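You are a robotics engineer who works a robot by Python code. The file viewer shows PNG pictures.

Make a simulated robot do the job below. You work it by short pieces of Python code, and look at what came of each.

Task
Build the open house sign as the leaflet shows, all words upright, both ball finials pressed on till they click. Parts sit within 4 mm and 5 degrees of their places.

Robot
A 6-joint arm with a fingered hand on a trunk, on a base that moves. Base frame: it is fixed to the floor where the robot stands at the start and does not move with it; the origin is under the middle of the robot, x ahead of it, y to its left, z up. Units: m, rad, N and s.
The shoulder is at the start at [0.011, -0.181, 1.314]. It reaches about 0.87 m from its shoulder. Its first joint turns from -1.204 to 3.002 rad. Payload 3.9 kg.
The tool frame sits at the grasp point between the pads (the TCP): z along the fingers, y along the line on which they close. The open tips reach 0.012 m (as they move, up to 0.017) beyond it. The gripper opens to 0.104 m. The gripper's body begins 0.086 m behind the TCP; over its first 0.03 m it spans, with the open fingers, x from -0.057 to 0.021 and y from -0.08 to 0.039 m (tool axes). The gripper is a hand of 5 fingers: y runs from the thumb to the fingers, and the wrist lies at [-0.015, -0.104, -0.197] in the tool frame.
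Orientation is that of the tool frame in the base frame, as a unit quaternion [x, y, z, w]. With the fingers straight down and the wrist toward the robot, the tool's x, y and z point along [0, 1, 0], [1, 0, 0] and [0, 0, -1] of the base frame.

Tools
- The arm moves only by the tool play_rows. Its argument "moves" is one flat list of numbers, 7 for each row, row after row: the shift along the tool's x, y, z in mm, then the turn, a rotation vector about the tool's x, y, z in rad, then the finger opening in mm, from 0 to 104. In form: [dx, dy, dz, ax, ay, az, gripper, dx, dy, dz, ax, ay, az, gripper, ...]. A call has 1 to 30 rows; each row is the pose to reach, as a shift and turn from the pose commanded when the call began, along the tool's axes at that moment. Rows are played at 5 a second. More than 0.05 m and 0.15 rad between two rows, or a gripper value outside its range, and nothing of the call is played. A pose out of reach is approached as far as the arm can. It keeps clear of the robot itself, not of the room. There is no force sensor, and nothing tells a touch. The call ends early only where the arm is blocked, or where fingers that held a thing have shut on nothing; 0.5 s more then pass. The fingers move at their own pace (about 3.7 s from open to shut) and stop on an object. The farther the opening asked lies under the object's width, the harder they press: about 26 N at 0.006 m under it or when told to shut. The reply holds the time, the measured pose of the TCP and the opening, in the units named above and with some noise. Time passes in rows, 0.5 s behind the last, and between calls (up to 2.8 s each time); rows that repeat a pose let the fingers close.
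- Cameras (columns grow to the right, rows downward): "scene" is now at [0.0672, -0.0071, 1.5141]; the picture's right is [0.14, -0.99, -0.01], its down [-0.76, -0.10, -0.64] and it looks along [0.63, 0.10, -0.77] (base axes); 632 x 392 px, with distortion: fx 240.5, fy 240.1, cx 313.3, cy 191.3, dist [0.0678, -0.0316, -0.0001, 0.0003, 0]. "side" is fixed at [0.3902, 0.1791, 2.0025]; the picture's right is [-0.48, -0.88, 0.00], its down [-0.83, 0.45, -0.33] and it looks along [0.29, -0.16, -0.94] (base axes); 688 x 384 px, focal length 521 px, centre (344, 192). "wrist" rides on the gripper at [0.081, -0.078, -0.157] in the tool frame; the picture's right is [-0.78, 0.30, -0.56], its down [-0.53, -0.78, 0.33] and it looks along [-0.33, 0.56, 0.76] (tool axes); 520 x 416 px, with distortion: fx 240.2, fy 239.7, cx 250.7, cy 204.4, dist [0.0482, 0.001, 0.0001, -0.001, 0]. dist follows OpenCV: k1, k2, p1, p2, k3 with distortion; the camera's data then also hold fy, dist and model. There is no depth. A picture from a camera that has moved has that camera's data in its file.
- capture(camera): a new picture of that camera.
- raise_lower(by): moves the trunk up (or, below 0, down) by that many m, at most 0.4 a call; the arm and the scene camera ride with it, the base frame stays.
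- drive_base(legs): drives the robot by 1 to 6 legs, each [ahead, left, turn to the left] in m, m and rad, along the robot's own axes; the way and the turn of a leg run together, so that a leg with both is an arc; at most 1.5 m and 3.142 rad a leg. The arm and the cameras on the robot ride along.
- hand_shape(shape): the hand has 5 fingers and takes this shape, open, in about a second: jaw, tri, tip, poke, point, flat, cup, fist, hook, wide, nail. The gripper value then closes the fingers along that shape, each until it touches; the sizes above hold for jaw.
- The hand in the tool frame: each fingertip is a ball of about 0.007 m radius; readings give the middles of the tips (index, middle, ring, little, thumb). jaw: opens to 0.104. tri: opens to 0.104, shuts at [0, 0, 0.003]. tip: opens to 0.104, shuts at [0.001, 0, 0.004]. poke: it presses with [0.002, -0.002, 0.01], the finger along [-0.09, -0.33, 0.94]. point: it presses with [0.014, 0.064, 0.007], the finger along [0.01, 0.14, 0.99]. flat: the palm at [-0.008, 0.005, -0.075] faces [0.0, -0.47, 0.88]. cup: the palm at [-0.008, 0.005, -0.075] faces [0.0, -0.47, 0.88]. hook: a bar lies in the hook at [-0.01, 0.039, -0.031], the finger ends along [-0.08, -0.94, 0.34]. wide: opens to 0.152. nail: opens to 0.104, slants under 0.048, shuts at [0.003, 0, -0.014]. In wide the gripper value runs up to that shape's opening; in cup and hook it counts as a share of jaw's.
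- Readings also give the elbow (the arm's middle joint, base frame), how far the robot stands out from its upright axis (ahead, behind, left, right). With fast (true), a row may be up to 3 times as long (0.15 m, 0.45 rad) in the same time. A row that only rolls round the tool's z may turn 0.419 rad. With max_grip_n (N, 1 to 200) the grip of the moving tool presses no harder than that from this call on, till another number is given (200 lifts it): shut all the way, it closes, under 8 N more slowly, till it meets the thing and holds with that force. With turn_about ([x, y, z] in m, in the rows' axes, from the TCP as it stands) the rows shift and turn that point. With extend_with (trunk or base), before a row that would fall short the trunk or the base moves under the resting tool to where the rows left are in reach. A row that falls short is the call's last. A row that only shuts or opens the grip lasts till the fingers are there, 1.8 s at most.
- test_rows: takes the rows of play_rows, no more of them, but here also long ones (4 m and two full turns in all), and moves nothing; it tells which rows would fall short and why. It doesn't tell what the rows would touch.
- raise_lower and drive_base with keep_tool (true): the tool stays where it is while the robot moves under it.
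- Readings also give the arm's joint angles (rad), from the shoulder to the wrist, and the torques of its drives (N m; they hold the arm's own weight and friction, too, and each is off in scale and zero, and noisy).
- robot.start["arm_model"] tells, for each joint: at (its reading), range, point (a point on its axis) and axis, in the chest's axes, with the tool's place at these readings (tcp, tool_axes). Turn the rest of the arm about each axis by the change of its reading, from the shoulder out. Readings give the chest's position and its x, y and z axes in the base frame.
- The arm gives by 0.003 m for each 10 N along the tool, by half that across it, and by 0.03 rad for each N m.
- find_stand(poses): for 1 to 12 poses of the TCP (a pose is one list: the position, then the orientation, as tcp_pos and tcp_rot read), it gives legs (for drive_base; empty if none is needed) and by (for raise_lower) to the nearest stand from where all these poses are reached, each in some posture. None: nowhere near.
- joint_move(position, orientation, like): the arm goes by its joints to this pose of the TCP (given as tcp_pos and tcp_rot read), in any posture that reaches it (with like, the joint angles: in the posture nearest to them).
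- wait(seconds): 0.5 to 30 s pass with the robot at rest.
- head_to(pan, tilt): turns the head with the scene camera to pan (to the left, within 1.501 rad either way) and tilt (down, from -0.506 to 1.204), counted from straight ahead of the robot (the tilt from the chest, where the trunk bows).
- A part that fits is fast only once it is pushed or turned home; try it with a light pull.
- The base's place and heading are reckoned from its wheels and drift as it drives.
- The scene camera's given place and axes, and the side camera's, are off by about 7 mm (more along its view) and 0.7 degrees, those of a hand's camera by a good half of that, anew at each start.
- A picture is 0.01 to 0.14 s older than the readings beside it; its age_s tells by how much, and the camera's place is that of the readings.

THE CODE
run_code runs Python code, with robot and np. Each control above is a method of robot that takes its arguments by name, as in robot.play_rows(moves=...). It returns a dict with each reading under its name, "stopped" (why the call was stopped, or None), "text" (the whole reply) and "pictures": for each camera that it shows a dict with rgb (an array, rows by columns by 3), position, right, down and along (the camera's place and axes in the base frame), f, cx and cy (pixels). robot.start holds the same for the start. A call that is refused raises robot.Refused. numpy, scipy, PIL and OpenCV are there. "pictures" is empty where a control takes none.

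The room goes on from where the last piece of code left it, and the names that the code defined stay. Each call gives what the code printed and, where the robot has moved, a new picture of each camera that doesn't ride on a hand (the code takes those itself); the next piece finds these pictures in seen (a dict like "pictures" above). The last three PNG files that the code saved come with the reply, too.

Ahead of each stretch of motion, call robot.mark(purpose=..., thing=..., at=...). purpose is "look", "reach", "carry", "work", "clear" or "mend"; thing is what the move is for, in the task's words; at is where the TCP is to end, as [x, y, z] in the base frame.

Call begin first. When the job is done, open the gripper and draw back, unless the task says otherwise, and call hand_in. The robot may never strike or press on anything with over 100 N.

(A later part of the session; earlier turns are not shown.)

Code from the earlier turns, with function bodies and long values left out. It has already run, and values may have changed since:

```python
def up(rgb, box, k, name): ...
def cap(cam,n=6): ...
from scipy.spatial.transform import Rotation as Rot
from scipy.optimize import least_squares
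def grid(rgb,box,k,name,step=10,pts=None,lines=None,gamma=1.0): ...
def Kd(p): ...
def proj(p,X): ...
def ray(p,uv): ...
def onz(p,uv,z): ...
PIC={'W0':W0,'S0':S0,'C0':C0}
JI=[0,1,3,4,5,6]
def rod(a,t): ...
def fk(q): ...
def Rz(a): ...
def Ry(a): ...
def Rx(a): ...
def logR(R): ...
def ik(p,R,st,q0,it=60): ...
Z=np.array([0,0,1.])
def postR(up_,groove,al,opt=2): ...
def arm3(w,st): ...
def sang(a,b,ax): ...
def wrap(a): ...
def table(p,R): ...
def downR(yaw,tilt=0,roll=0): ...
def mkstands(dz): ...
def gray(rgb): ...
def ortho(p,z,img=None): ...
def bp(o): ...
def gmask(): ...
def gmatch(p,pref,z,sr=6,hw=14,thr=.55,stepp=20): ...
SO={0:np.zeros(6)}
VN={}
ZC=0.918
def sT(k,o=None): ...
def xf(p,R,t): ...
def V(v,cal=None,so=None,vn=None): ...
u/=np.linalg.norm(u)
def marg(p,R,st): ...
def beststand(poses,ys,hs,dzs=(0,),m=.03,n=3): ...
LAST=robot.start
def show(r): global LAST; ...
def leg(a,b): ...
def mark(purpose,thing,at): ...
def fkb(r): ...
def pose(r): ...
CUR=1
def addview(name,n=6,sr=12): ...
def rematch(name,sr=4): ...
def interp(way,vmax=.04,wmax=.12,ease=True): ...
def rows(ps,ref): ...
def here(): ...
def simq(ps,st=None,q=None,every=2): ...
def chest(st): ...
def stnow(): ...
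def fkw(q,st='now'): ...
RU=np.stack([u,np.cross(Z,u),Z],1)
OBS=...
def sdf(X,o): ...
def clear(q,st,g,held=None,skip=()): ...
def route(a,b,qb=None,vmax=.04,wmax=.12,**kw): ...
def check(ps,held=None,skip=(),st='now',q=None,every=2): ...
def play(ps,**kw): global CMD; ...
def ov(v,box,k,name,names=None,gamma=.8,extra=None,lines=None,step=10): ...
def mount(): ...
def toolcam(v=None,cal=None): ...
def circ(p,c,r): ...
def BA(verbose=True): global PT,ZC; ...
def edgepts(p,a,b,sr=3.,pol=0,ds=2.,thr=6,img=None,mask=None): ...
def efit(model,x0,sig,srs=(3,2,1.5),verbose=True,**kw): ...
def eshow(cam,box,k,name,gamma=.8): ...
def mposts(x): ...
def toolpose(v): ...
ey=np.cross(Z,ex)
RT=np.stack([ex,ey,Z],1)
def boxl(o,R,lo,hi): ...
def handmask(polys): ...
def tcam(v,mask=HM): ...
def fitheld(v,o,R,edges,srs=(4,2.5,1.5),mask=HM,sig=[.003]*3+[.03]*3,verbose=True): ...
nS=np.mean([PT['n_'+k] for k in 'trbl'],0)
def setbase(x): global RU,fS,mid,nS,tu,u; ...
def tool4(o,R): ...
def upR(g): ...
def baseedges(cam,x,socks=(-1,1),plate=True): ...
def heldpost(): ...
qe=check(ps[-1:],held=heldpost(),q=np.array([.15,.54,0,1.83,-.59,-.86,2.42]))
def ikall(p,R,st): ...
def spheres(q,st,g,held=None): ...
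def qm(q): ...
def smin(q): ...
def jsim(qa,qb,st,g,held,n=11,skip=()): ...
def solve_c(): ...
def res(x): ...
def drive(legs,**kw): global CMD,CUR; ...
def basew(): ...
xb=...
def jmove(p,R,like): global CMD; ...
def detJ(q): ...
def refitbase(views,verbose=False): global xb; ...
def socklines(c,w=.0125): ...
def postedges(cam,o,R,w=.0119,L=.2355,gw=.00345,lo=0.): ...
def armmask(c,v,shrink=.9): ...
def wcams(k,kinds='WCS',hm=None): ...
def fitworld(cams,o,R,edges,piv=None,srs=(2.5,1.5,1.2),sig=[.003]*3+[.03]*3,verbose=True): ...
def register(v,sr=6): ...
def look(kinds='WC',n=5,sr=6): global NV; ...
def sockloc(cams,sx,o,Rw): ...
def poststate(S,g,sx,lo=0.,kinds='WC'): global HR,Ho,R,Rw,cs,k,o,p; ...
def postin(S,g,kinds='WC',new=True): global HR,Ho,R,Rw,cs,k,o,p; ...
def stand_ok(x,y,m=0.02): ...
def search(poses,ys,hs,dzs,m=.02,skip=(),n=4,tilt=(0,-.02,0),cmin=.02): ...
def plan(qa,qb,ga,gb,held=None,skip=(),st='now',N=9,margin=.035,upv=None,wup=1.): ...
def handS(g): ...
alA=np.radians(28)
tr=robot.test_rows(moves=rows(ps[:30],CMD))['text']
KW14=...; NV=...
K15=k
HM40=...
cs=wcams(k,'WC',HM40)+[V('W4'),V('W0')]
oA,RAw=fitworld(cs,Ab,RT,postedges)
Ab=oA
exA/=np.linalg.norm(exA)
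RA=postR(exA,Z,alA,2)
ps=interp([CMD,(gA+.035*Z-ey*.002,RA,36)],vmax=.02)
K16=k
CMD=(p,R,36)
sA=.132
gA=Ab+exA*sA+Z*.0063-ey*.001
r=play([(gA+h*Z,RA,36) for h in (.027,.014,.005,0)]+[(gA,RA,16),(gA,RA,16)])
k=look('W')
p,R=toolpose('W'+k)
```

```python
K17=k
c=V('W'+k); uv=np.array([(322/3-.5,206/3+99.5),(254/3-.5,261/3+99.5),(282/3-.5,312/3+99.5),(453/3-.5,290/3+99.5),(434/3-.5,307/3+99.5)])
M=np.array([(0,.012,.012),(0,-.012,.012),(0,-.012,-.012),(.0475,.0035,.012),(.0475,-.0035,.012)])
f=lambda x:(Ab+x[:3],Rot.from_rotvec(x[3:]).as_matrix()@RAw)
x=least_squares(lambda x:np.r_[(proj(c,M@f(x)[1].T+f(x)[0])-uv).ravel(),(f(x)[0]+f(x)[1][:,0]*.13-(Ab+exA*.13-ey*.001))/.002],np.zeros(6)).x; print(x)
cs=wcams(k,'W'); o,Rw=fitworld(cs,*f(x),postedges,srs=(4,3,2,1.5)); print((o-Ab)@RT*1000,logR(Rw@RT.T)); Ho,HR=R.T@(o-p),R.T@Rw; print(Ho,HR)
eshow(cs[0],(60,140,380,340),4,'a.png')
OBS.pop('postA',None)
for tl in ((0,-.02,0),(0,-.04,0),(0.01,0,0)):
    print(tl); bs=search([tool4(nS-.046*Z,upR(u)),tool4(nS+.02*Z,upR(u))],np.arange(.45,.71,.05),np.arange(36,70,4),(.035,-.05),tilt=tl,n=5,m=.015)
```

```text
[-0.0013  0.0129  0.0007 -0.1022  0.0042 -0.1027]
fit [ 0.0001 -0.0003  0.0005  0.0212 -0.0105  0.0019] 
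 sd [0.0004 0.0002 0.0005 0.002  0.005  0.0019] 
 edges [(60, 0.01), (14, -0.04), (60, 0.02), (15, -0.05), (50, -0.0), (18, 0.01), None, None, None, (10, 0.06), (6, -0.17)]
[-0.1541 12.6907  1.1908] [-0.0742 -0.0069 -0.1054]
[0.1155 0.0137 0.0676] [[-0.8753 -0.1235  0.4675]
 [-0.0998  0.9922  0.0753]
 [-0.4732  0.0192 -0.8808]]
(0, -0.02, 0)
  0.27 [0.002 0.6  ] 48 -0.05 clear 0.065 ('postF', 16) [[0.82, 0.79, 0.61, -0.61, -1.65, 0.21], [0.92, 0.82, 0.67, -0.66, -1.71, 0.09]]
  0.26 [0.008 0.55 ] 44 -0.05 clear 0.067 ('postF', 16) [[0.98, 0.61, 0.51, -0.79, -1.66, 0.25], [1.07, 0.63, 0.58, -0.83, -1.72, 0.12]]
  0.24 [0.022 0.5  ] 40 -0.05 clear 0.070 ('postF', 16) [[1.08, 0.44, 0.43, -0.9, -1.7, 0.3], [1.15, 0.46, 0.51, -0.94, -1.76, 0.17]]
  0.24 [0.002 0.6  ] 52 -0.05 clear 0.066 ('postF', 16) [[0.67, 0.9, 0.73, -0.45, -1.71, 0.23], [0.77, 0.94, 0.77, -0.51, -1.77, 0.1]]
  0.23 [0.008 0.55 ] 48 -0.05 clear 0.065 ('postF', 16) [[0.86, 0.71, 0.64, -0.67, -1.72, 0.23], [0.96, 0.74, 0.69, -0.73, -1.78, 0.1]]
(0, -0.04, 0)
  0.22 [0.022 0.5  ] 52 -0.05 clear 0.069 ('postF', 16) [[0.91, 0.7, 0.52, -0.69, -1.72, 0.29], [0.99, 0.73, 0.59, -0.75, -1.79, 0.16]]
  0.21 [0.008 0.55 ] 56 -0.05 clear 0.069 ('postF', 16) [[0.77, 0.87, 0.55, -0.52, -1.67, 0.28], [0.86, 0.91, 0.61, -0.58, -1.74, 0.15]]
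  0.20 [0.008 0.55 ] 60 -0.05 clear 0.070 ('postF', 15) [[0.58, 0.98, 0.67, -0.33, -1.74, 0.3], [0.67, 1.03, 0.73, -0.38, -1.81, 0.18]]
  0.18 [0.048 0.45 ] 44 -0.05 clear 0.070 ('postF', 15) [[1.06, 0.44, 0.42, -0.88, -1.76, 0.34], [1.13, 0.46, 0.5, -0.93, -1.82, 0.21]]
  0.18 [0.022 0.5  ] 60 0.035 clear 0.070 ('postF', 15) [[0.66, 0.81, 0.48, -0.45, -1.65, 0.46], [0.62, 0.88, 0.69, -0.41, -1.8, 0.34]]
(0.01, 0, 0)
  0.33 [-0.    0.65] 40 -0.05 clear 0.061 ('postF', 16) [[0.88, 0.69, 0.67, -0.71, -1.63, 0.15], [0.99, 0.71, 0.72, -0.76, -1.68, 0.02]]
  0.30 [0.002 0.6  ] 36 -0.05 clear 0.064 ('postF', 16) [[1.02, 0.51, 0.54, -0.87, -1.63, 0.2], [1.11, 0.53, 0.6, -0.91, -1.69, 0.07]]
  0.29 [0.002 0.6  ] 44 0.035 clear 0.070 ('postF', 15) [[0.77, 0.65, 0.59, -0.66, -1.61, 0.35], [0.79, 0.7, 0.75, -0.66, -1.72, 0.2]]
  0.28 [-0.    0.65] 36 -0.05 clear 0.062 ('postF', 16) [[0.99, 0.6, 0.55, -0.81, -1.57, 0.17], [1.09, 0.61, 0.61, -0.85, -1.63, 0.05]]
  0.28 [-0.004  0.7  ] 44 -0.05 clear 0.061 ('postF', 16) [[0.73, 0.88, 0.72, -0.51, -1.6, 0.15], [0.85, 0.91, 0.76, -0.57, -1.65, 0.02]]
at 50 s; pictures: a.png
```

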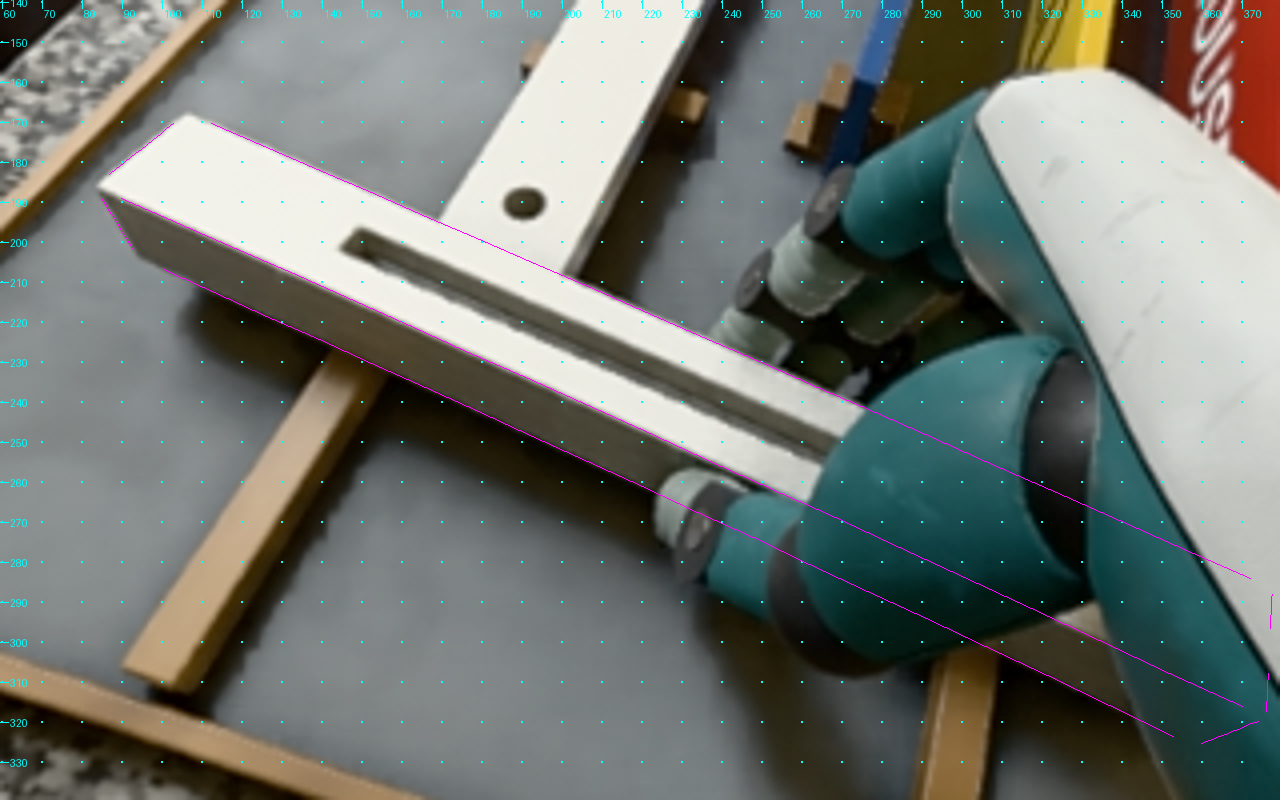

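```python
c=V('W'+K15); b=basew()
for uv in ((5,20),(30,62),(48,92),(80,135),(113,192)):
    d=ray(c,uv)[0]; t_=((b[:2]-c['position'][:2])@d[:2])/(d[:2]@d[:2]); X=c['position']+t_*d; rel=Rz(-b[2])@(X-[b[0],b[1],0]); print(uv,rel,np.hypot(*rel[:2]))
print('low handle',onz(V('C1'),[(273,298),(260,298),(245,293),(225,282),(205,270),(190,255)],.267))
print('up handle',onz(V('C1'),[(246,263),(240,263),(210,247),(176,228)],.787))
print('mat',onz(V('C15'),[(171,216),(316,298),(250,330),(295,327)],.005))
grid(PIC['C15']['rgb'],(150,140,350,340),5,'a.png',gamma=.6)
```

```text
(5, 20) [0.1488 0.0381 1.0062] 0.15359624686969406
(30, 62) [0.1467 0.0381 0.9474] 0.1515227600549294
(48, 92) [0.1452 0.0381 0.8935] 0.1501617013221663
(80, 135) [0.1543 0.0379 0.7878] 0.15893106985555297
(113, 192) [0.1528 0.038  0.5627] 0.15744253307776007
low handle [[0.3497 0.6334 0.267 ]
 [0.3159 0.6884 0.267 ]
 [0.2947 0.7685 0.267 ]
 [0.2815 0.8952 0.267 ]
 [0.2717 1.0342 0.267 ]
 [0.2877 1.1741 0.267 ]]
up handle [[0.2984 0.6094 0.787 ]
 [0.2884 0.6258 0.787 ]
 [0.2778 0.7518 0.787 ]
 [0.2675 0.9128 0.787 ]]
mat [[-0.0148  1.3787  0.005 ]
 [ 0.4587  0.2294  0.005 ]
 [ 0.0676  0.3325  0.005 ]
 [ 0.2697  0.1858  0.005 ]]
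at 50 s; pictures: a.png
```

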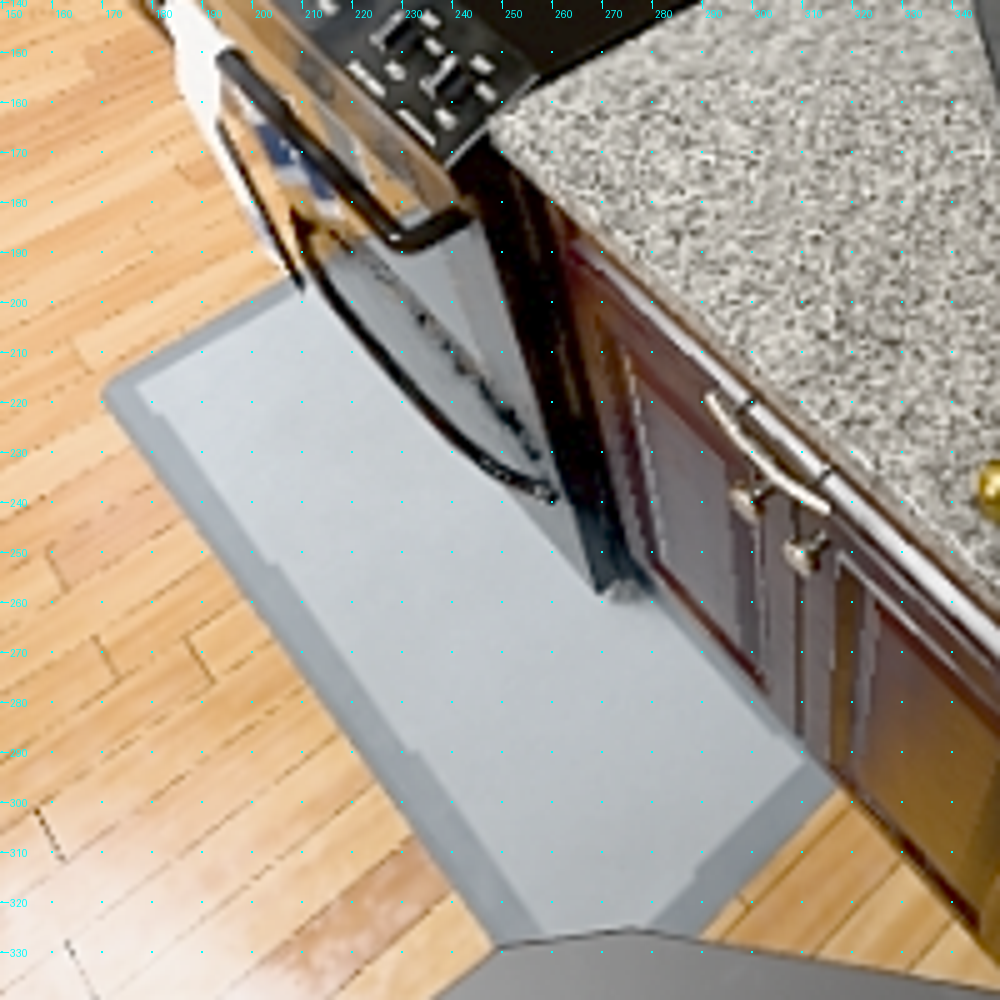

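```python
def stand_ok(x,y,m=0.02):
    if x>0.409-0.075*(y-0.086)-0.285-m: return False
    return all(np.hypot(x-a,y-b_)>.285+m for a,b_ in ((.35,.58),(.35,.63),(.316,.688),(.295,.77),(.28,.9)))
TN=(-.004,-.032,0)
bs=search([tool4(nS-.046*Z,upR(u)),tool4(nS+.02*Z,upR(u))],np.arange(.5,.66,.05),np.arange(40,66,3),(.035,0,-.05,-.08),tilt=TN,n=8,m=.04)
for dz in (.035,-.03,-.06):
  for hd in (47,50,53,56):
    st=(.022,.55,np.radians(hd),dz,TN); o_=''
    for h in (.03,-.046):
        q,e,_=ik(*tool4(nS+h*Z,upR(u)),st,[.8,.8,0,.7,-.6,-1.7,.2]); o_+=f' | {np.round(q[JI],2)} e{e*1000:.0f} s{smin(q):.3f}'
    print(dz,hd,o_)
```

```text
0.27 [0.02 0.55] 46 -0.05 clear 0.067 ('postF', 16) [[0.92, 0.66, 0.54, -0.72, -1.67, 0.25], [1.01, 0.69, 0.61, -0.77, -1.73, 0.12]]
  0.26 [0.02 0.55] 46 -0.08 clear 0.063 ('postF', 16) [[0.95, 0.68, 0.6, -0.74, -1.71, 0.18], [1.06, 0.69, 0.62, -0.81, -1.75, 0.06]]
  0.26 [0.02 0.55] 43 -0.08 clear 0.065 ('postF', 16) [[1.03, 0.6, 0.5, -0.81, -1.67, 0.2], [1.14, 0.62, 0.52, -0.87, -1.71, 0.09]]
  0.24 [0.034 0.5  ] 40 -0.08 clear 0.067 ('postF', 16) [[1.1, 0.46, 0.46, -0.9, -1.72, 0.24], [1.19, 0.47, 0.5, -0.96, -1.77, 0.13]]
  0.24 [0.02 0.55] 52 0 clear 0.070 ('postF', 15) [[0.71, 0.77, 0.6, -0.54, -1.67, 0.34], [0.75, 0.82, 0.72, -0.55, -1.77, 0.21]]
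  0.23 [0.02 0.55] 49 -0.05 clear 0.066 ('postF', 16) [[0.83, 0.73, 0.64, -0.63, -1.71, 0.24], [0.92, 0.77, 0.69, -0.69, -1.77, 0.11]]
  0.23 [0.034 0.5  ] 46 0 clear 0.070 ('postF', 15) [[0.9, 0.55, 0.49, -0.75, -1.68, 0.37], [0.94, 0.59, 0.62, -0.78, -1.78, 0.22]]
  0.23 [0.02 0.55] 49 0 clear 0.070 ('postF', 15) [[0.82, 0.7, 0.5, -0.64, -1.62, 0.35], [0.86, 0.74, 0.64, -0.65, -1.72, 0.21]]
0.035 47  | [ 0.89  0.68  0.55 -0.7  -1.67  0.26] e0 s0.044 | [ 0.95  0.63  0.23 -0.75 -1.48  0.47] e0 s0.016
0.035 50  | [ 0.79  0.75  0.64 -0.6  -1.71  0.25] e0 s0.048 | [ 0.81  0.69  0.4  -0.63 -1.55  0.43] e0 s0.029
0.035 53  | [ 0.68  0.83  0.73 -0.49 -1.76  0.26] e0 s0.049 | [ 0.69  0.76  0.52 -0.52 -1.61  0.42] e0 s0.036
0.035 56  | [ 0.55  0.92  0.81 -0.35 -1.81  0.29] e0 s0.047 | [ 0.56  0.83  0.62 -0.39 -1.66  0.42] e0 s0.039
-0.03 47  | [ 0.95  0.71  0.65 -0.73 -1.75  0.13] e0 s0.053 | [ 0.87  0.67  0.55 -0.68 -1.66  0.28] e0 s0.044
-0.03 50  | [ 0.86  0.79  0.73 -0.64 -1.79  0.12] e0 s0.055 | [ 0.77  0.75  0.65 -0.59 -1.71  0.27] e0 s0.049
-0.03 53  | [ 0.76  0.88  0.81 -0.53 -1.84  0.14] e0 s0.053 | [ 0.66  0.83  0.73 -0.48 -1.76  0.28] e0 s0.050
-0.03 56  | [ 0.62  0.98  0.88 -0.38 -1.89  0.17] e0 s0.048 | [ 0.53  0.91  0.81 -0.34 -1.81  0.32] e0 s0.048
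-0.06 47  | [ 1.01  0.72  0.66 -0.76 -1.77  0.07] e0 s0.054 | [ 0.88  0.69  0.62 -0.69 -1.71  0.21] e0 s0.050
-0.06 50  | [ 0.92  0.8   0.74 -0.68 -1.81  0.06] e0 s0.056 | [ 0.79  0.77  0.7  -0.59 -1.76  0.21] e0 s0.053
-0.06 53  | [ 0.82  0.89  0.81 -0.57 -1.86  0.07] e0 s0.054 | [ 0.68  0.85  0.78 -0.48 -1.8   0.23] e0 s0.052
-0.06 56  | [ 0.69  0.99  0.89 -0.43 -1.91  0.11] e0 s0.048 | [ 0.54  0.94  0.86 -0.34 -1.85  0.27] e0 s0.048
at 50 s; pictures: none, as the robot has not moved
```

```python
stN=(.022,.55,np.radians(54),.035,TN); b=basew()
def tonow(pw,Rw_,st):
    b=basew(); dR=Rz(b[2]-st[2]); return dR@(pw-[st[0],st[1],0])+[b[0],b[1],0],dR@Rw_
pc,Rc=tonow(*tool4(nS+.06*Z+np.array([-.04,.025,0]),Rz(.15)@upR(u)),stN)
CMD=(p,R,16); lift=(p+.03*Z-ey*.003,R,16)
q1=ik(lift[0],lift[1],'now',LAST['joint angles'])[0]
ps=interp([CMD,lift],vmax=.015,ease=False)+route(lift,(pc,Rc,16),qa=q1,qb=np.array([.5,.9,0,1.1,-.3,-1.8,.3]),held=heldpost(),margin=.045)
qe=check(ps,held=heldpost()); print(len(ps),smin(qe)); tr=robot.test_rows(moves=rows(ps,CMD))['text']; print(tr)
def sweep(pc,Rc,g,to,q,held=None,n=8,tilts=((0,0,0),(.035,0,0),TN)):
    b=basew(); l=np.array(leg(b,to))
    for f in np.linspace(0,1,n):
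        th=l[2]*f+1e-6; d=np.array([[np.sin(th),-(1-np.cos(th))],[1-np.cos(th),np.sin(th)]])/th@(l[:2]*f); xy=b[:2]+Rz(b[2])[:2,:2]@d
        pw=Rz(th)@(pc-[b[0],b[1],0])+[xy[0],xy[1],0]; o_=f'{np.round(xy,3)} {np.round(pw,3)}'
        for tl in tilts:
            st=(xy[0],xy[1],b[2]+th,LAST['chest position'][2]-1.315,tl); qq,e,_=ik(pw,Rz(th)@Rc,st,q); D,ns,_,_=clear(qq,st,g,held)
            o_+=f' | e{e*1000:.0f} q2 {qq[1]:.2f} q6 {qq[5]:.2f} {D.min():.3f} {ns[D.min(1).argmin()]}'
        print(o_)
sweep(pc,Rc,16,stN,qe,heldpost())
```

```text
Traceback (most recent call last):
  File "code58", line 8, in <module>
    ps=interp([CMD,lift],vmax=.015,ease=False)+route(lift,(pc,Rc,16),qa=q1,qb=np.array([.5,.9,0,1.1,-.3,-1.8,.3]),held=heldpost(),margin=.045)
                                               ~~~~~^^^^^^^^^^^^^^^^^^^^^^^^^^^^^^^^^^^^^^^^^^^^^^^^^^^^^^^^^^^^^^^^^^^^^^^^^^^^^^^^^^^^^^^^^^
  File "code19", line 42, in route
    qb,e2,_=ik(b[0],b[1],st,qb); assert e<2e-3 and e2<2e-3,(e,e2)
                                        ^^^^^^^^^^^^^^^^^^
AssertionError: (np.float64(4.415380328760908e-05), np.float64(0.08727617903911797))
at 50 s; pictures: none, as the robot has not moved
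```

```python
def sweep(pc,Rc,g,to,q,held=None,n=8,tilts=((0,0,0),(.035,0,0),TN)):
    b=basew(); l=np.array(leg(b,to))
    for f in np.linspace(0,1,n):
        th=l[2]*f+1e-6; d=np.array([[np.sin(th),-(1-np.cos(th))],[1-np.cos(th),np.sin(th)]])/th@(l[:2]*f); xy=b[:2]+Rz(b[2])[:2,:2]@d
        pw=Rz(th)@(pc-[b[0],b[1],0])+[xy[0],xy[1],0]; o_=f'{np.round(xy,3)} {np.round(pw,3)}'
        for tl in tilts:
            st=(xy[0],xy[1],b[2]+th,LAST['chest position'][2]-1.315,tl); qq,e,_=ik(pw,Rz(th)@Rc,st,q); D,ns,_,_=clear(qq,st,g,held)
            o_+=f' | e{e*1000:.0f} q2 {qq[1]:.2f} q6 {qq[5]:.2f} {D.min():.3f} {ns[D.min(1).argmin()]}'
        print(o_)
pc,Rc=tonow(*tool4(nS+.06*Z+np.array([.025,.075,0]),Rz(.45)@upR(u)),stN)
sweep(pc,Rc,16,stN,np.array([.5,.9,0,1.1,-.3,-1.6,.3]),heldpost())
ps=interp([CMD,lift],vmax=.015,ease=False)+route(lift,(pc,Rc,16),qa=q1,qb=np.array([.5,.9,0,1.1,-.3,-1.8,.3]),held=heldpost(),margin=.045)
qe=check(ps,held=heldpost()); print(len(ps),smin(qe)); tr=robot.test_rows(moves=rows(ps,CMD))['text']; print(tr)
```

```text
[ 0.103 -0.158] [ 0.783 -0.466  1.17 ] | e0 q2 0.93 q6 -1.90 0.119 counter | e0 q2 0.77 q6 -1.90 0.119 counter | e0 q2 0.83 q6 -1.73 0.119 counter
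[ 0.1   -0.057] [ 0.788 -0.345  1.17 ] | e0 q2 0.93 q6 -1.90 0.110 tray | e0 q2 0.77 q6 -1.90 0.110 tray | e0 q2 0.83 q6 -1.73 0.110 tray
[0.094 0.045] [ 0.79  -0.224  1.17 ] | e0 q2 0.93 q6 -1.90 0.057 gr | e0 q2 0.77 q6 -1.89 0.057 gr | e0 q2 0.83 q6 -1.73 0.057 gr
[0.086 0.147] [ 0.789 -0.102  1.17 ] | e0 q2 0.93 q6 -1.90 0.043 gr | e0 q2 0.77 q6 -1.89 0.043 gr | e0 q2 0.84 q6 -1.73 0.043 gr
[0.074 0.248] [0.784 0.019 1.17 ] | e0 q2 0.93 q6 -1.90 0.045 gr | e0 q2 0.76 q6 -1.88 0.045 gr | e0 q2 0.84 q6 -1.73 0.045 gr
[0.059 0.349] [0.775 0.14  1.17 ] | e0 q2 0.93 q6 -1.90 0.084 gr | e0 q2 0.76 q6 -1.88 0.084 gr | e0 q2 0.85 q6 -1.73 0.084 gr
[0.042 0.45 ] [0.764 0.261 1.17 ] | e0 q2 0.93 q6 -1.90 0.067 sockN | e0 q2 0.76 q6 -1.87 0.067 sockN | e0 q2 0.85 q6 -1.73 0.067 sockN
[0.022 0.55 ] [0.749 0.382 1.17 ] | e0 q2 0.93 q6 -1.90 0.062 postF | e0 q2 0.76 q6 -1.87 0.062 postF | e0 q2 0.85 q6 -1.73 0.062 postF
0 [ 0.653 -0.258  0.959] [ 0.14  1.03  1.34  1.8  -1.63 -0.89] err 0.0000 clear 0.002 rail 17
2 [ 0.653 -0.26   0.979] [ 0.12  1.09  1.39  1.86 -1.62 -0.86] err 0.0000 clear 0.016 rail 17
4 [ 0.673 -0.286  0.995] [ 0.19  1.09  1.37  1.73 -1.72 -0.81] err 0.0000 clear 0.043 rail 16
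6 [ 0.705 -0.318  1.01 ] [ 0.28  1.08  1.36  1.49 -1.81 -0.74] err 0.0000 clear 0.049 tray 15
8 [ 0.733 -0.342  1.022] [ 0.33  1.05  1.37  1.25 -1.84 -0.67] err 0.0000 clear 0.047 tray 15
10 [ 0.756 -0.362  1.035] [ 0.36  1.03  1.39  1.03 -1.85 -0.58] err 0.0000 clear 0.045 tray 15
12 [ 0.774 -0.38   1.049] [ 0.37  1.01  1.41  0.81 -1.85 -0.49] err 0.0000 clear 0.048 tray 15
14 [ 0.788 -0.399  1.066] [ 0.37  0.99  1.43  0.61 -1.84 -0.39] err 0.0000 clear 0.052 counter 15
16 [ 0.797 -0.417  1.085] [ 0.36  0.98  1.45  0.41 -1.84 -0.28] err 0.0000 clear 0.057 counter 15
18 [ 0.801 -0.433  1.106] [ 0.35  0.97  1.47  0.22 -1.84 -0.18] err 0.0000 clear 0.067 counter 15
20 [ 0.799 -0.447  1.13 ] [ 0.33  0.96  1.48  0.03 -1.86 -0.07] err 0.0000 clear 0.082 counter 15
22 [ 0.791 -0.46   1.155] [ 0.32  0.95  1.49 -0.15 -1.89  0.04] err 0.0000 clear 0.103 counter 15
24 [ 0.783 -0.466  1.17 ] [ 0.31  0.95  1.49 -0.25 -1.92  0.11] err 0.0000 clear 0.119 counter 15
25 0.05893055484639136
every row is in reach
fingertips at the last pose, as now bent (base frame): [[0.792, -0.479, 1.162], [0.79, -0.487, 1.177], [0.789, -0.491, 1.194], [0.79, -0.488, 1.212], [0.759, -0.471, 1.169]]
at 50 s; pictures: scene, side
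```

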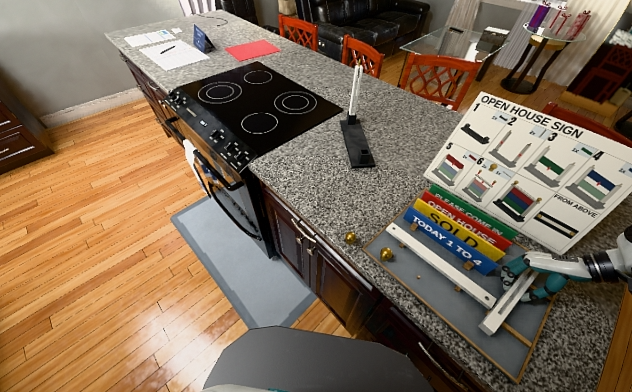

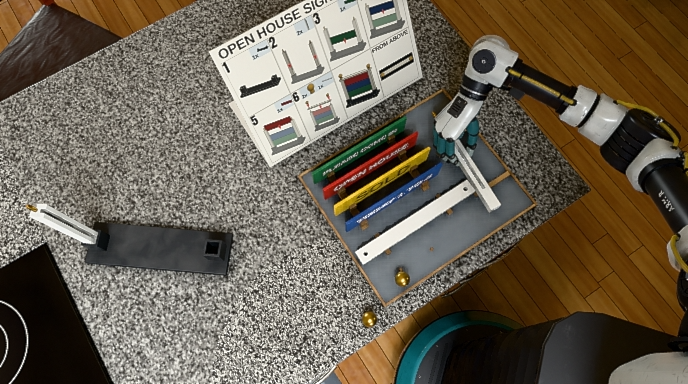

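```python
mark('carry','second post',tool4(nS-.045*Z,upR(u))[0])
r=play(ps)
PIC['Wt']=cap('wrist',3); Ho2,HR2=fitheld('Wt',Ho,HR,postedges,verbose=True); print(Ho2-Ho,logR(HR2@HR.T)); eshow(fitheld.cam,(60,140,380,340),3,'b.png')
if r['stopped'] is None and np.linalg.norm(Ho2-Ho)<.008 and r['grip_width']>.0165:
    Ho,HR=Ho2,HR2
    r=drive([leg(basew(),stN)])
    NV+=1; k=str(NV); addview('W'+k,sr=16); addview('C'+k,sr=16); up(PIC['W'+k]['rgb'],(0,0,520,416),2,'a.png')
```

```text
stopped None | t 55.5 tcp [0.7778, -0.4734, 1.1704] [0.667, 0.54, -0.434, 0.275] grip 0.0179 
 q [0.358, 0.909, 0.0, 1.456, -0.305, -1.908, 0.068] tau [15.64, 13.76, 0.52, 3.7, -1.34, 0.14, -0.17] 
 base [0.0988, -0.1643, 0.739] trunk [-0.451, 0.006] chest [0.0796, -0.1888, 1.3487]
 err vs cmd mm [0.8565 2.3925 0.8644] rot [-0.0001  0.0017  0.0029] []
{"joints allow a turn about the tool's z of": [1.571, -0.698]}
fit [-0.0012 -0.0009  0.0002 -0.0162 -0.0055 -0.0423] 
 sd [0.0005 0.0002 0.0004 0.0032 0.0052 0.0026] 
 edges [(60, -0.01), (12, -0.05), (26, -0.1), (6, 0.38), (60, -0.02), (17, 0.06), None, None, None, (10, -0.01), (7, 0.02)]
[-0.0011 -0.0047  0.0007] [-0.0162 -0.0055 -0.0423]
stopped None | t 60.1 tcp [0.7424, 0.3688, 1.1744] [0.617, 0.599, -0.404, 0.312] grip 0.0172 
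 q [0.475, 0.845, 0.0, 1.215, -0.367, -1.737, 0.038] tau [16.39, 14.19, 0.33, 4.48, -1.4, 0.24, -0.14] 
 base [0.0247, 0.5537, 0.921] trunk [-0.451, 0.006] chest [-0.0395, 0.5336, 1.3498]
 chest z axis [-0.0319, 0.0026, 0.9995]
W18 107 (array([-0.0004,  0.0027]), np.float64(0.9327718615531921))
C18 56 (array([-0.0026,  0.002 ]), np.float64(0.9230600595474243))
at 60 s; pictures: scene, side, b.png, a.png
```

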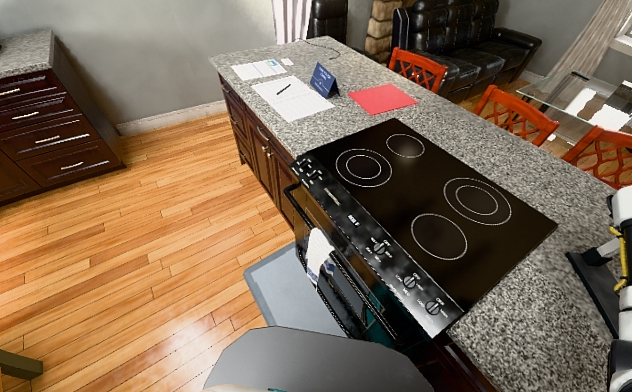

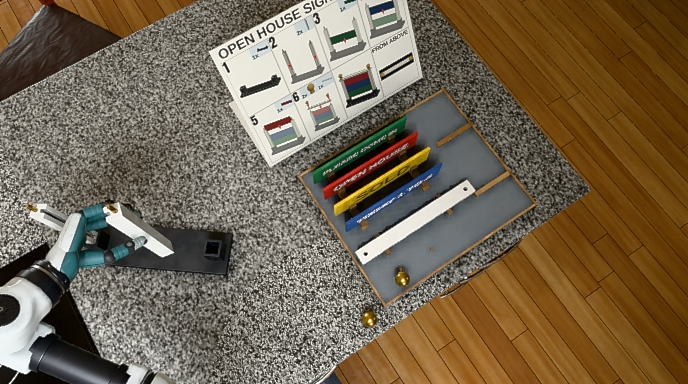

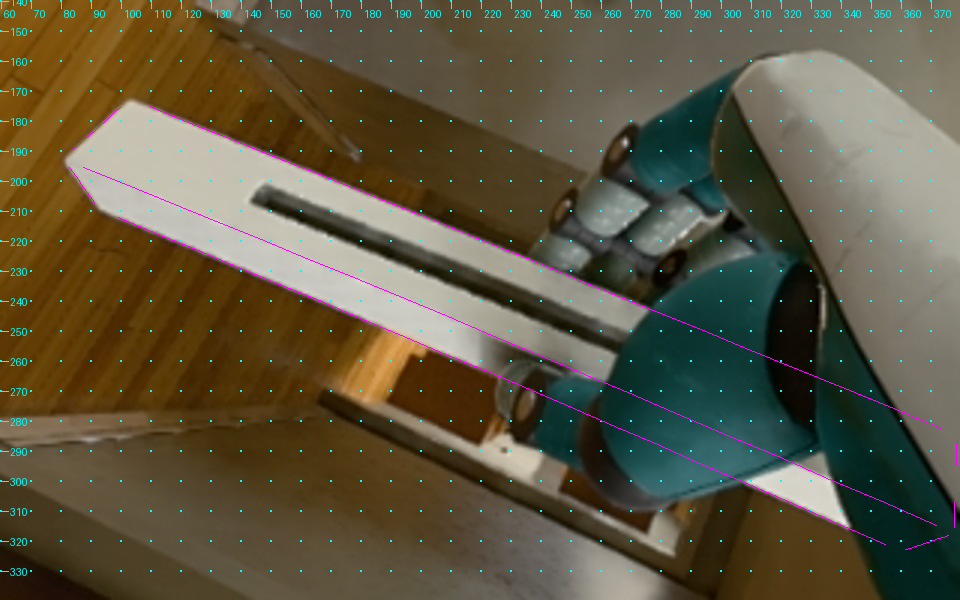

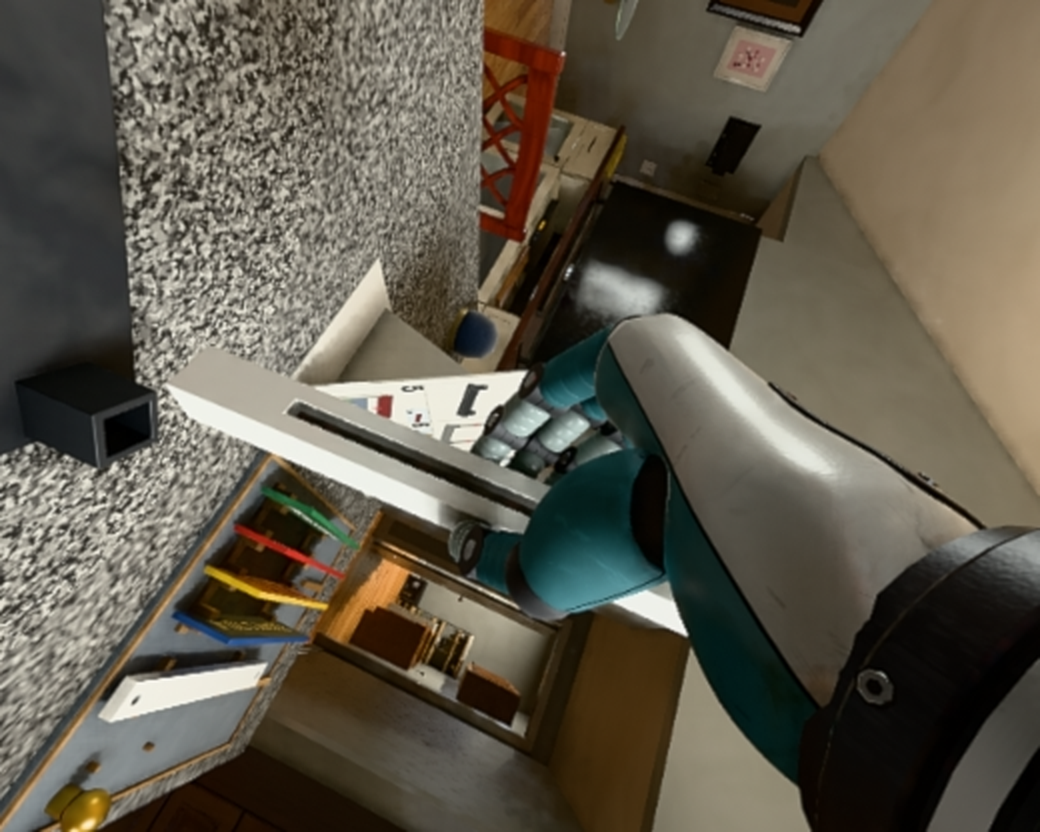

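```python
def restand(vs):
    for sr in (16,4):
        Ms={}
        for v in vs:
            a,b,o=gmatch(V(v),V('S0'),ZC,sr=sr,thr=.7 if v[0]=='W' else .55)
            if len(o): Ms[v]=(onz(V('S0'),a,ZC),b)
        def res(x):
            so={CUR:x[:6]}; r=[x[:6]/[.03,.03,.0005,.001,.001,.05]]
            for i,v in enumerate(Ms):
                n=x[6+6*i:12+6*i]; r+=[n/[.0005,.0005,.0005,.0015,.0015,.0015],((onz(V(v,so=so,vn={v:n}),Ms[v][1],ZC)-Ms[v][0])[:,:2]/(.0003 if v[0]=='W' else .001)).ravel()]
            return np.concatenate(r)
        x=least_squares(res,np.concatenate([SO[CUR]]+[VN.get(v,np.zeros(6)) for v in Ms]),x_scale=.003,loss='soft_l1',f_scale=2).x
        SO[CUR]=x[:6]
        for i,v in enumerate(Ms): VN[v]=x[6+6*i:12+6*i]
    print('stand',CUR,SO[CUR],{v:(len(Ms[v][0]),VN[v]) for v in Ms},basew())
restand(['W'+k,'C'+k]); addview('S'+k); K18=k
p,R=toolpose('W'+k); CMD=(p,R,16)
c14=V(KW14); c14['mask']=HM40
cams=[V(v) for v in ('W1','S0','C0','C1','C6','C'+K15,'W'+K15,'W'+K16,'W'+k)]+[c14]
xb=efit(lambda x:sum([baseedges(c,x,socks=(-1,1) if i<5 else (-1,)) for i,c in enumerate(cams)],[]),xb,[.002,.002,.02,.002,.002,.001,.001,.001,.002,.002],srs=(2,1.5,1.2)); setbase(xb)
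eshow(cams[-2],(0,160,100,250),10,'a.png',.5); eshow(c14,(270,280,370,390),9,'b.png',.5)
for kinds in ('W','WS'):
    cs=wcams(k,kinds); o,Rw=fitworld(cs,R@Ho+p,R@HR,postedges); print(kinds,'foot',(o-nS)@RU*1000,logR(Rw@upR(u).T)@RU)
Ho,HR=R.T@(o-p),R.T@Rw
ps=interp([CMD,(*tool4(nS+.014*Z,upR(u)),16)],vmax=.025,wmax=.09); q=check(ps+[(*tool4(nS+h*Z,upR(u)),16) for h in (-.02,-.05)],held=heldpost(),every=1); print(smin(q))
print(robot.test_rows(moves=rows(ps+[(*tool4(nS+h*Z,upR(u)),16) for h in (-.02,-.05)],CMD))['text'])
```

```text
stand 4 [ 0.0028  0.0058 -0.0004 -0.0001  0.0007  0.0013] {'W18': (99, array([-0.0004, -0.0002,  0.    , -0.0007,  0.0002,  0.0004])), 'C18': (56, array([-0.    , -0.    , -0.    ,  0.0002, -0.    , -0.0006]))} [0.0275 0.5595 0.9223]
fit [0.794  0.4062 0.9758 0.9298 0.9748 0.1251 0.0123 0.0171 0.149  0.0445] 
 sd [0.0001 0.0001 0.0007 0.0002 0.0001 0.0001 0.     0.0001 0.0001 0.0001] 
 edges [(8, 0.08), (5, -0.16), (12, -0.11), (11, 0.3), (7, -0.07), (5, 0.42), None, None, None, None, None, None, (28, 0.11), (44, 0.0), (4, -0.07), (4, -0.23), (5, -0.02), (6, -0.02), (4, -0.06), (4, -0.06), (4, -0.09), (4, -0.27), (6, -0.22), (6, 0.09), (3, -0.09), (4, -0.11), (16, -0.02), (55, -0.13), (3, 0.43), (3, 0.66), (3, 0.16), None, (3, 0.09), (3, 0.29), (2, 0.47), (3, 0.53), (1, 0.93), (3, 0.04), (3, 0.24), (2, 0.2), (8, -0.02), (27, 0.06), (3, 0.2), (3, 0.48), (2, -0.76), None, (3, 0.43), (3, -0.05), (3, 0.44), (3, 0.42), (2, 0.74), (3, 0.13), (3, 0.32), (2, 0.2), (9, -0.02), (32, 0.09), (2, 0.12), (2, 0.4), (2, -0.03), (5, 0.11), (3, 0.61), (3, 0.02), (3, -0.97), (3, 0.29), (4, 0.25), (4, 0.06), (3, 0.35), (2, 0.15), (14, 0.02), (43, 0.07), (3, 0.04), None, (3, -0.22), None, (3, -0.38), (3, 0.1), (9, 0.17), (22, 0.04), (2, 0.15), (2, -0.24), (4, 0.69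), (5, -0.45), (3, 0.22), (3, -0.69), (13, 0.12), (30, 0.2), (3, 0.15), (2, -0.2), (4, 0.29), (5, -0.43), (3, 0.2), (3, -0.65), (14, 0.13), (24, 0.2), (8, -0.05), (6, -0.36), (8, -0.08), (6, -0.09), (12, 0.15), (5, -0.41), (14, -0.4), None, (10, -0.11), (8, 0.09), (16, -0.1), (14, 0.14), (9, 0.01), (7, 0.04), (21, -0.04), None]
fit [ 0.0019 -0.0023 -0.0033 -0.0048 -0.0137 -0.0178] 
 sd [0.0002 0.0008 0.0006 0.0071 0.002  0.0024] 
 edges [(60, 0.03), (15, -0.07), (60, -0.05), (10, 0.53), (51, 0.07), (17, -0.11), None, None, None, (9, 0.35), (7, -0.49)]
W foot [66.1132 21.9153 61.8409] [0.0124 0.0055 0.4518]
fit [ 0.0014 -0.0003 -0.0016 -0.0025 -0.0131 -0.0131] 
 sd [0.0001 0.0002 0.0003 0.0016 0.0006 0.0023] 
 edges [(60, -0.01), (15, -0.09), (60, -0.1), (7, 0.66), (52, 0.34), (16, 0.09), None, None, None, (8, 0.43), (7, -0.44), (13, 0.35), (4, 0.36), (13, -0.23), (10, -0.15), (12, -0.07), (3, -0.73), (4, -0.45), (4, 0.18), (4, 0.08)]
WS foot [67.4834 23.4611 63.5659] [0.0138 0.0036 0.4565]
0 [0.744 0.372 1.17 ] [ 0.45  0.87  1.23 -0.34 -1.76  0.07] err 0.0000 clear 0.069 sockN 15
1 [0.741 0.361 1.162] [ 0.46  0.86  1.17 -0.36 -1.77  0.11] err 0.0000 clear 0.058 sockN 15
2 [0.738 0.348 1.153] [ 0.49  0.86  1.08 -0.38 -1.78  0.15] err 0.0000 clear 0.044 sockN 15
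3 [0.735 0.335 1.144] [ 0.52  0.85  0.99 -0.4  -1.78  0.2 ] err 0.0000 clear 0.031 sockN 15
4 [0.731 0.322 1.135] [ 0.56  0.84  0.89 -0.43 -1.78  0.25] err 0.0000 clear 0.021 sockN 15
5 [0.729 0.312 1.127] [ 0.61  0.84  0.79 -0.45 -1.77  0.29] err 0.0000 clear 0.014 sockN 15
6 [0.727 0.307 1.124] [ 0.63  0.84  0.73 -0.46 -1.76  0.32] err 0.0000 clear 0.010 sockN 15
7 [0.727 0.307 1.09 ] [ 0.63  0.8   0.65 -0.47 -1.69  0.38] err 0.0001 clear -0.024 sockN 15
8 [0.727 0.307 1.06 ] [ 0.65  0.77  0.55 -0.5  -1.62  0.44] err 0.0000 clear -0.030 sockN 16
0.037624345871848486
every row is in reach
fingertips at the last pose, as now bent (base frame): [[0.74, 0.292, 1.048], [0.736, 0.284, 1.064], [0.734, 0.28, 1.079], [0.736, 0.283, 1.099], [0.71, 0.308, 1.057]]
at 60 s; pictures: scene, side, a.png, b.png
```

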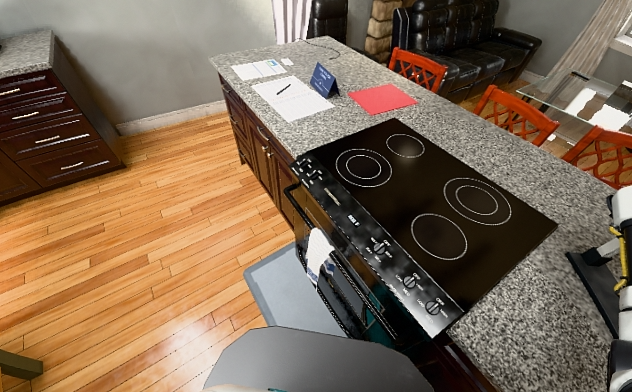

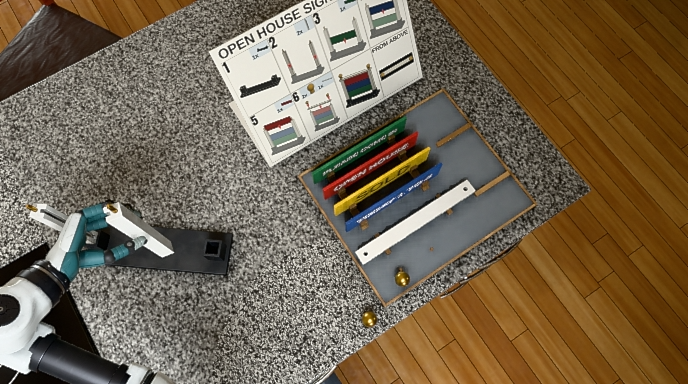

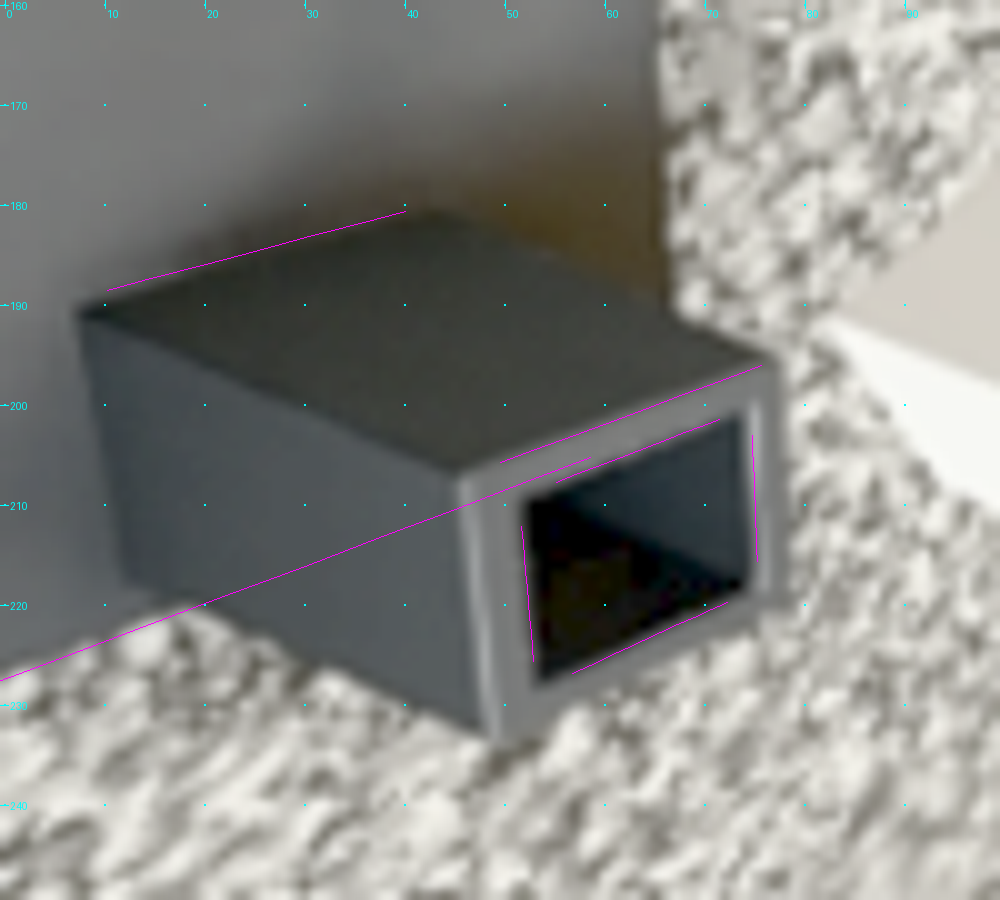

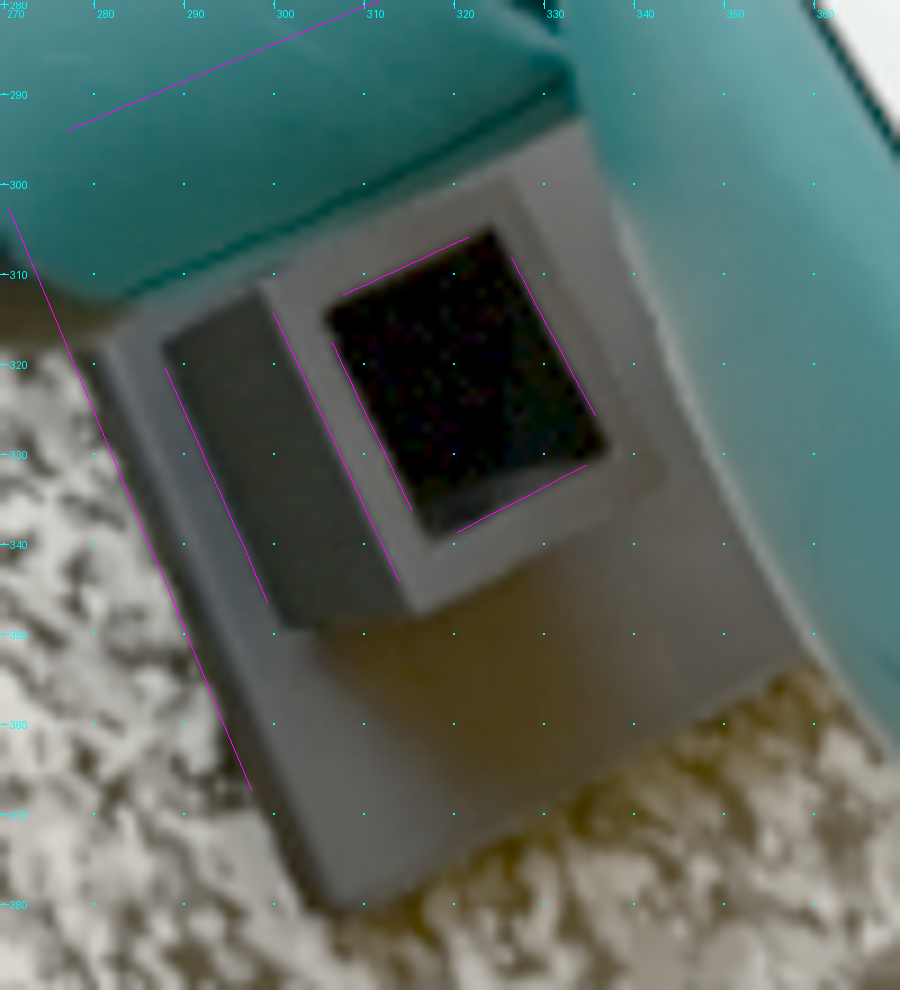

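```python
ps=interp([CMD,(*tool4(nS+.016*Z,upR(u)),16)],vmax=.025,wmax=.09)
r=play(ps)
poststate(nS,u,-1,kinds='WS'); eshow(cs[1],(130,190,250,280),9,'b.png'); dS=sockloc(cs[:1],-1,o,Rw); print(dS@RU*1000)
ov('W'+k,(20,120,170,250),7,'a.png',names=[],lines=socklines(nS,.0172)+socklines(nS,.0123)+boxl(o,Rw,(0,-.0119,-.0119),(.236,.0119,.0119)),gamma=.6,step=0)
```

```text
stopped None | t 62.7 tcp [0.726, 0.3009, 1.1222] [0.736, 0.445, -0.457, 0.225] grip 0.0183 
 q [0.668, 0.817, 0.0, 0.681, -0.499, -1.719, 0.325] tau [17.23, 13.27, 0.36, 5.02, -1.38, -0.08, -0.08] 
 base [0.0247, 0.5536, 0.921] trunk [-0.451, 0.006] chest [-0.0391, 0.5336, 1.3499]
 err vs cmd mm [ 2.6482  0.8468 -4.3275] rot [-0.0011 -0.0081  0.0137] []
{"joints allow a turn about the tool's z of": [0.873, -1.396]}
W19 53 VN [-0.0004  0.0006  0.0005 -0.0006  0.0021 -0.0018]
fit [-0.0009  0.0001  0.0014 -0.0019  0.008   0.015 ] 
 sd [0.0001 0.0002 0.0002 0.0016 0.0005 0.0022] 
 edges [(60, -0.0), (12, -0.07), (59, -0.05), (5, 0.09), (59, -0.01), (17, 0.11), None, None, None, (10, -0.08), (6, 0.08), (9, 0.3), (3, 0.48), (7, -0.3), (11, -0.13), (10, -0.05), (2, -0.15), (1, -0.04), (4, -0.06), (4, 0.37)]
in-hand change [-1.3034 -0.9584 -0.3035] [-0.0098 -0.0068 -0.0122]
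tool err [ 1.6402 -1.9491 -4.5706] [-0.0048 -0.0027  0.0135]
FOOT [ 1.5807 -1.8352 12.7757] [0.0009 0.0033 0.0285]
fit [-0.0002  0.0001] 
 sd [0.0001 0.0001] 
 edges [(2, -0.19), (1, 0.21), (11, -0.05), (8, -0.03), (13, 0.17), (4, -0.47)]
[-0.0156  0.2683  0.    ]
at 63 s; pictures: scene, side, b.png, a.png
```

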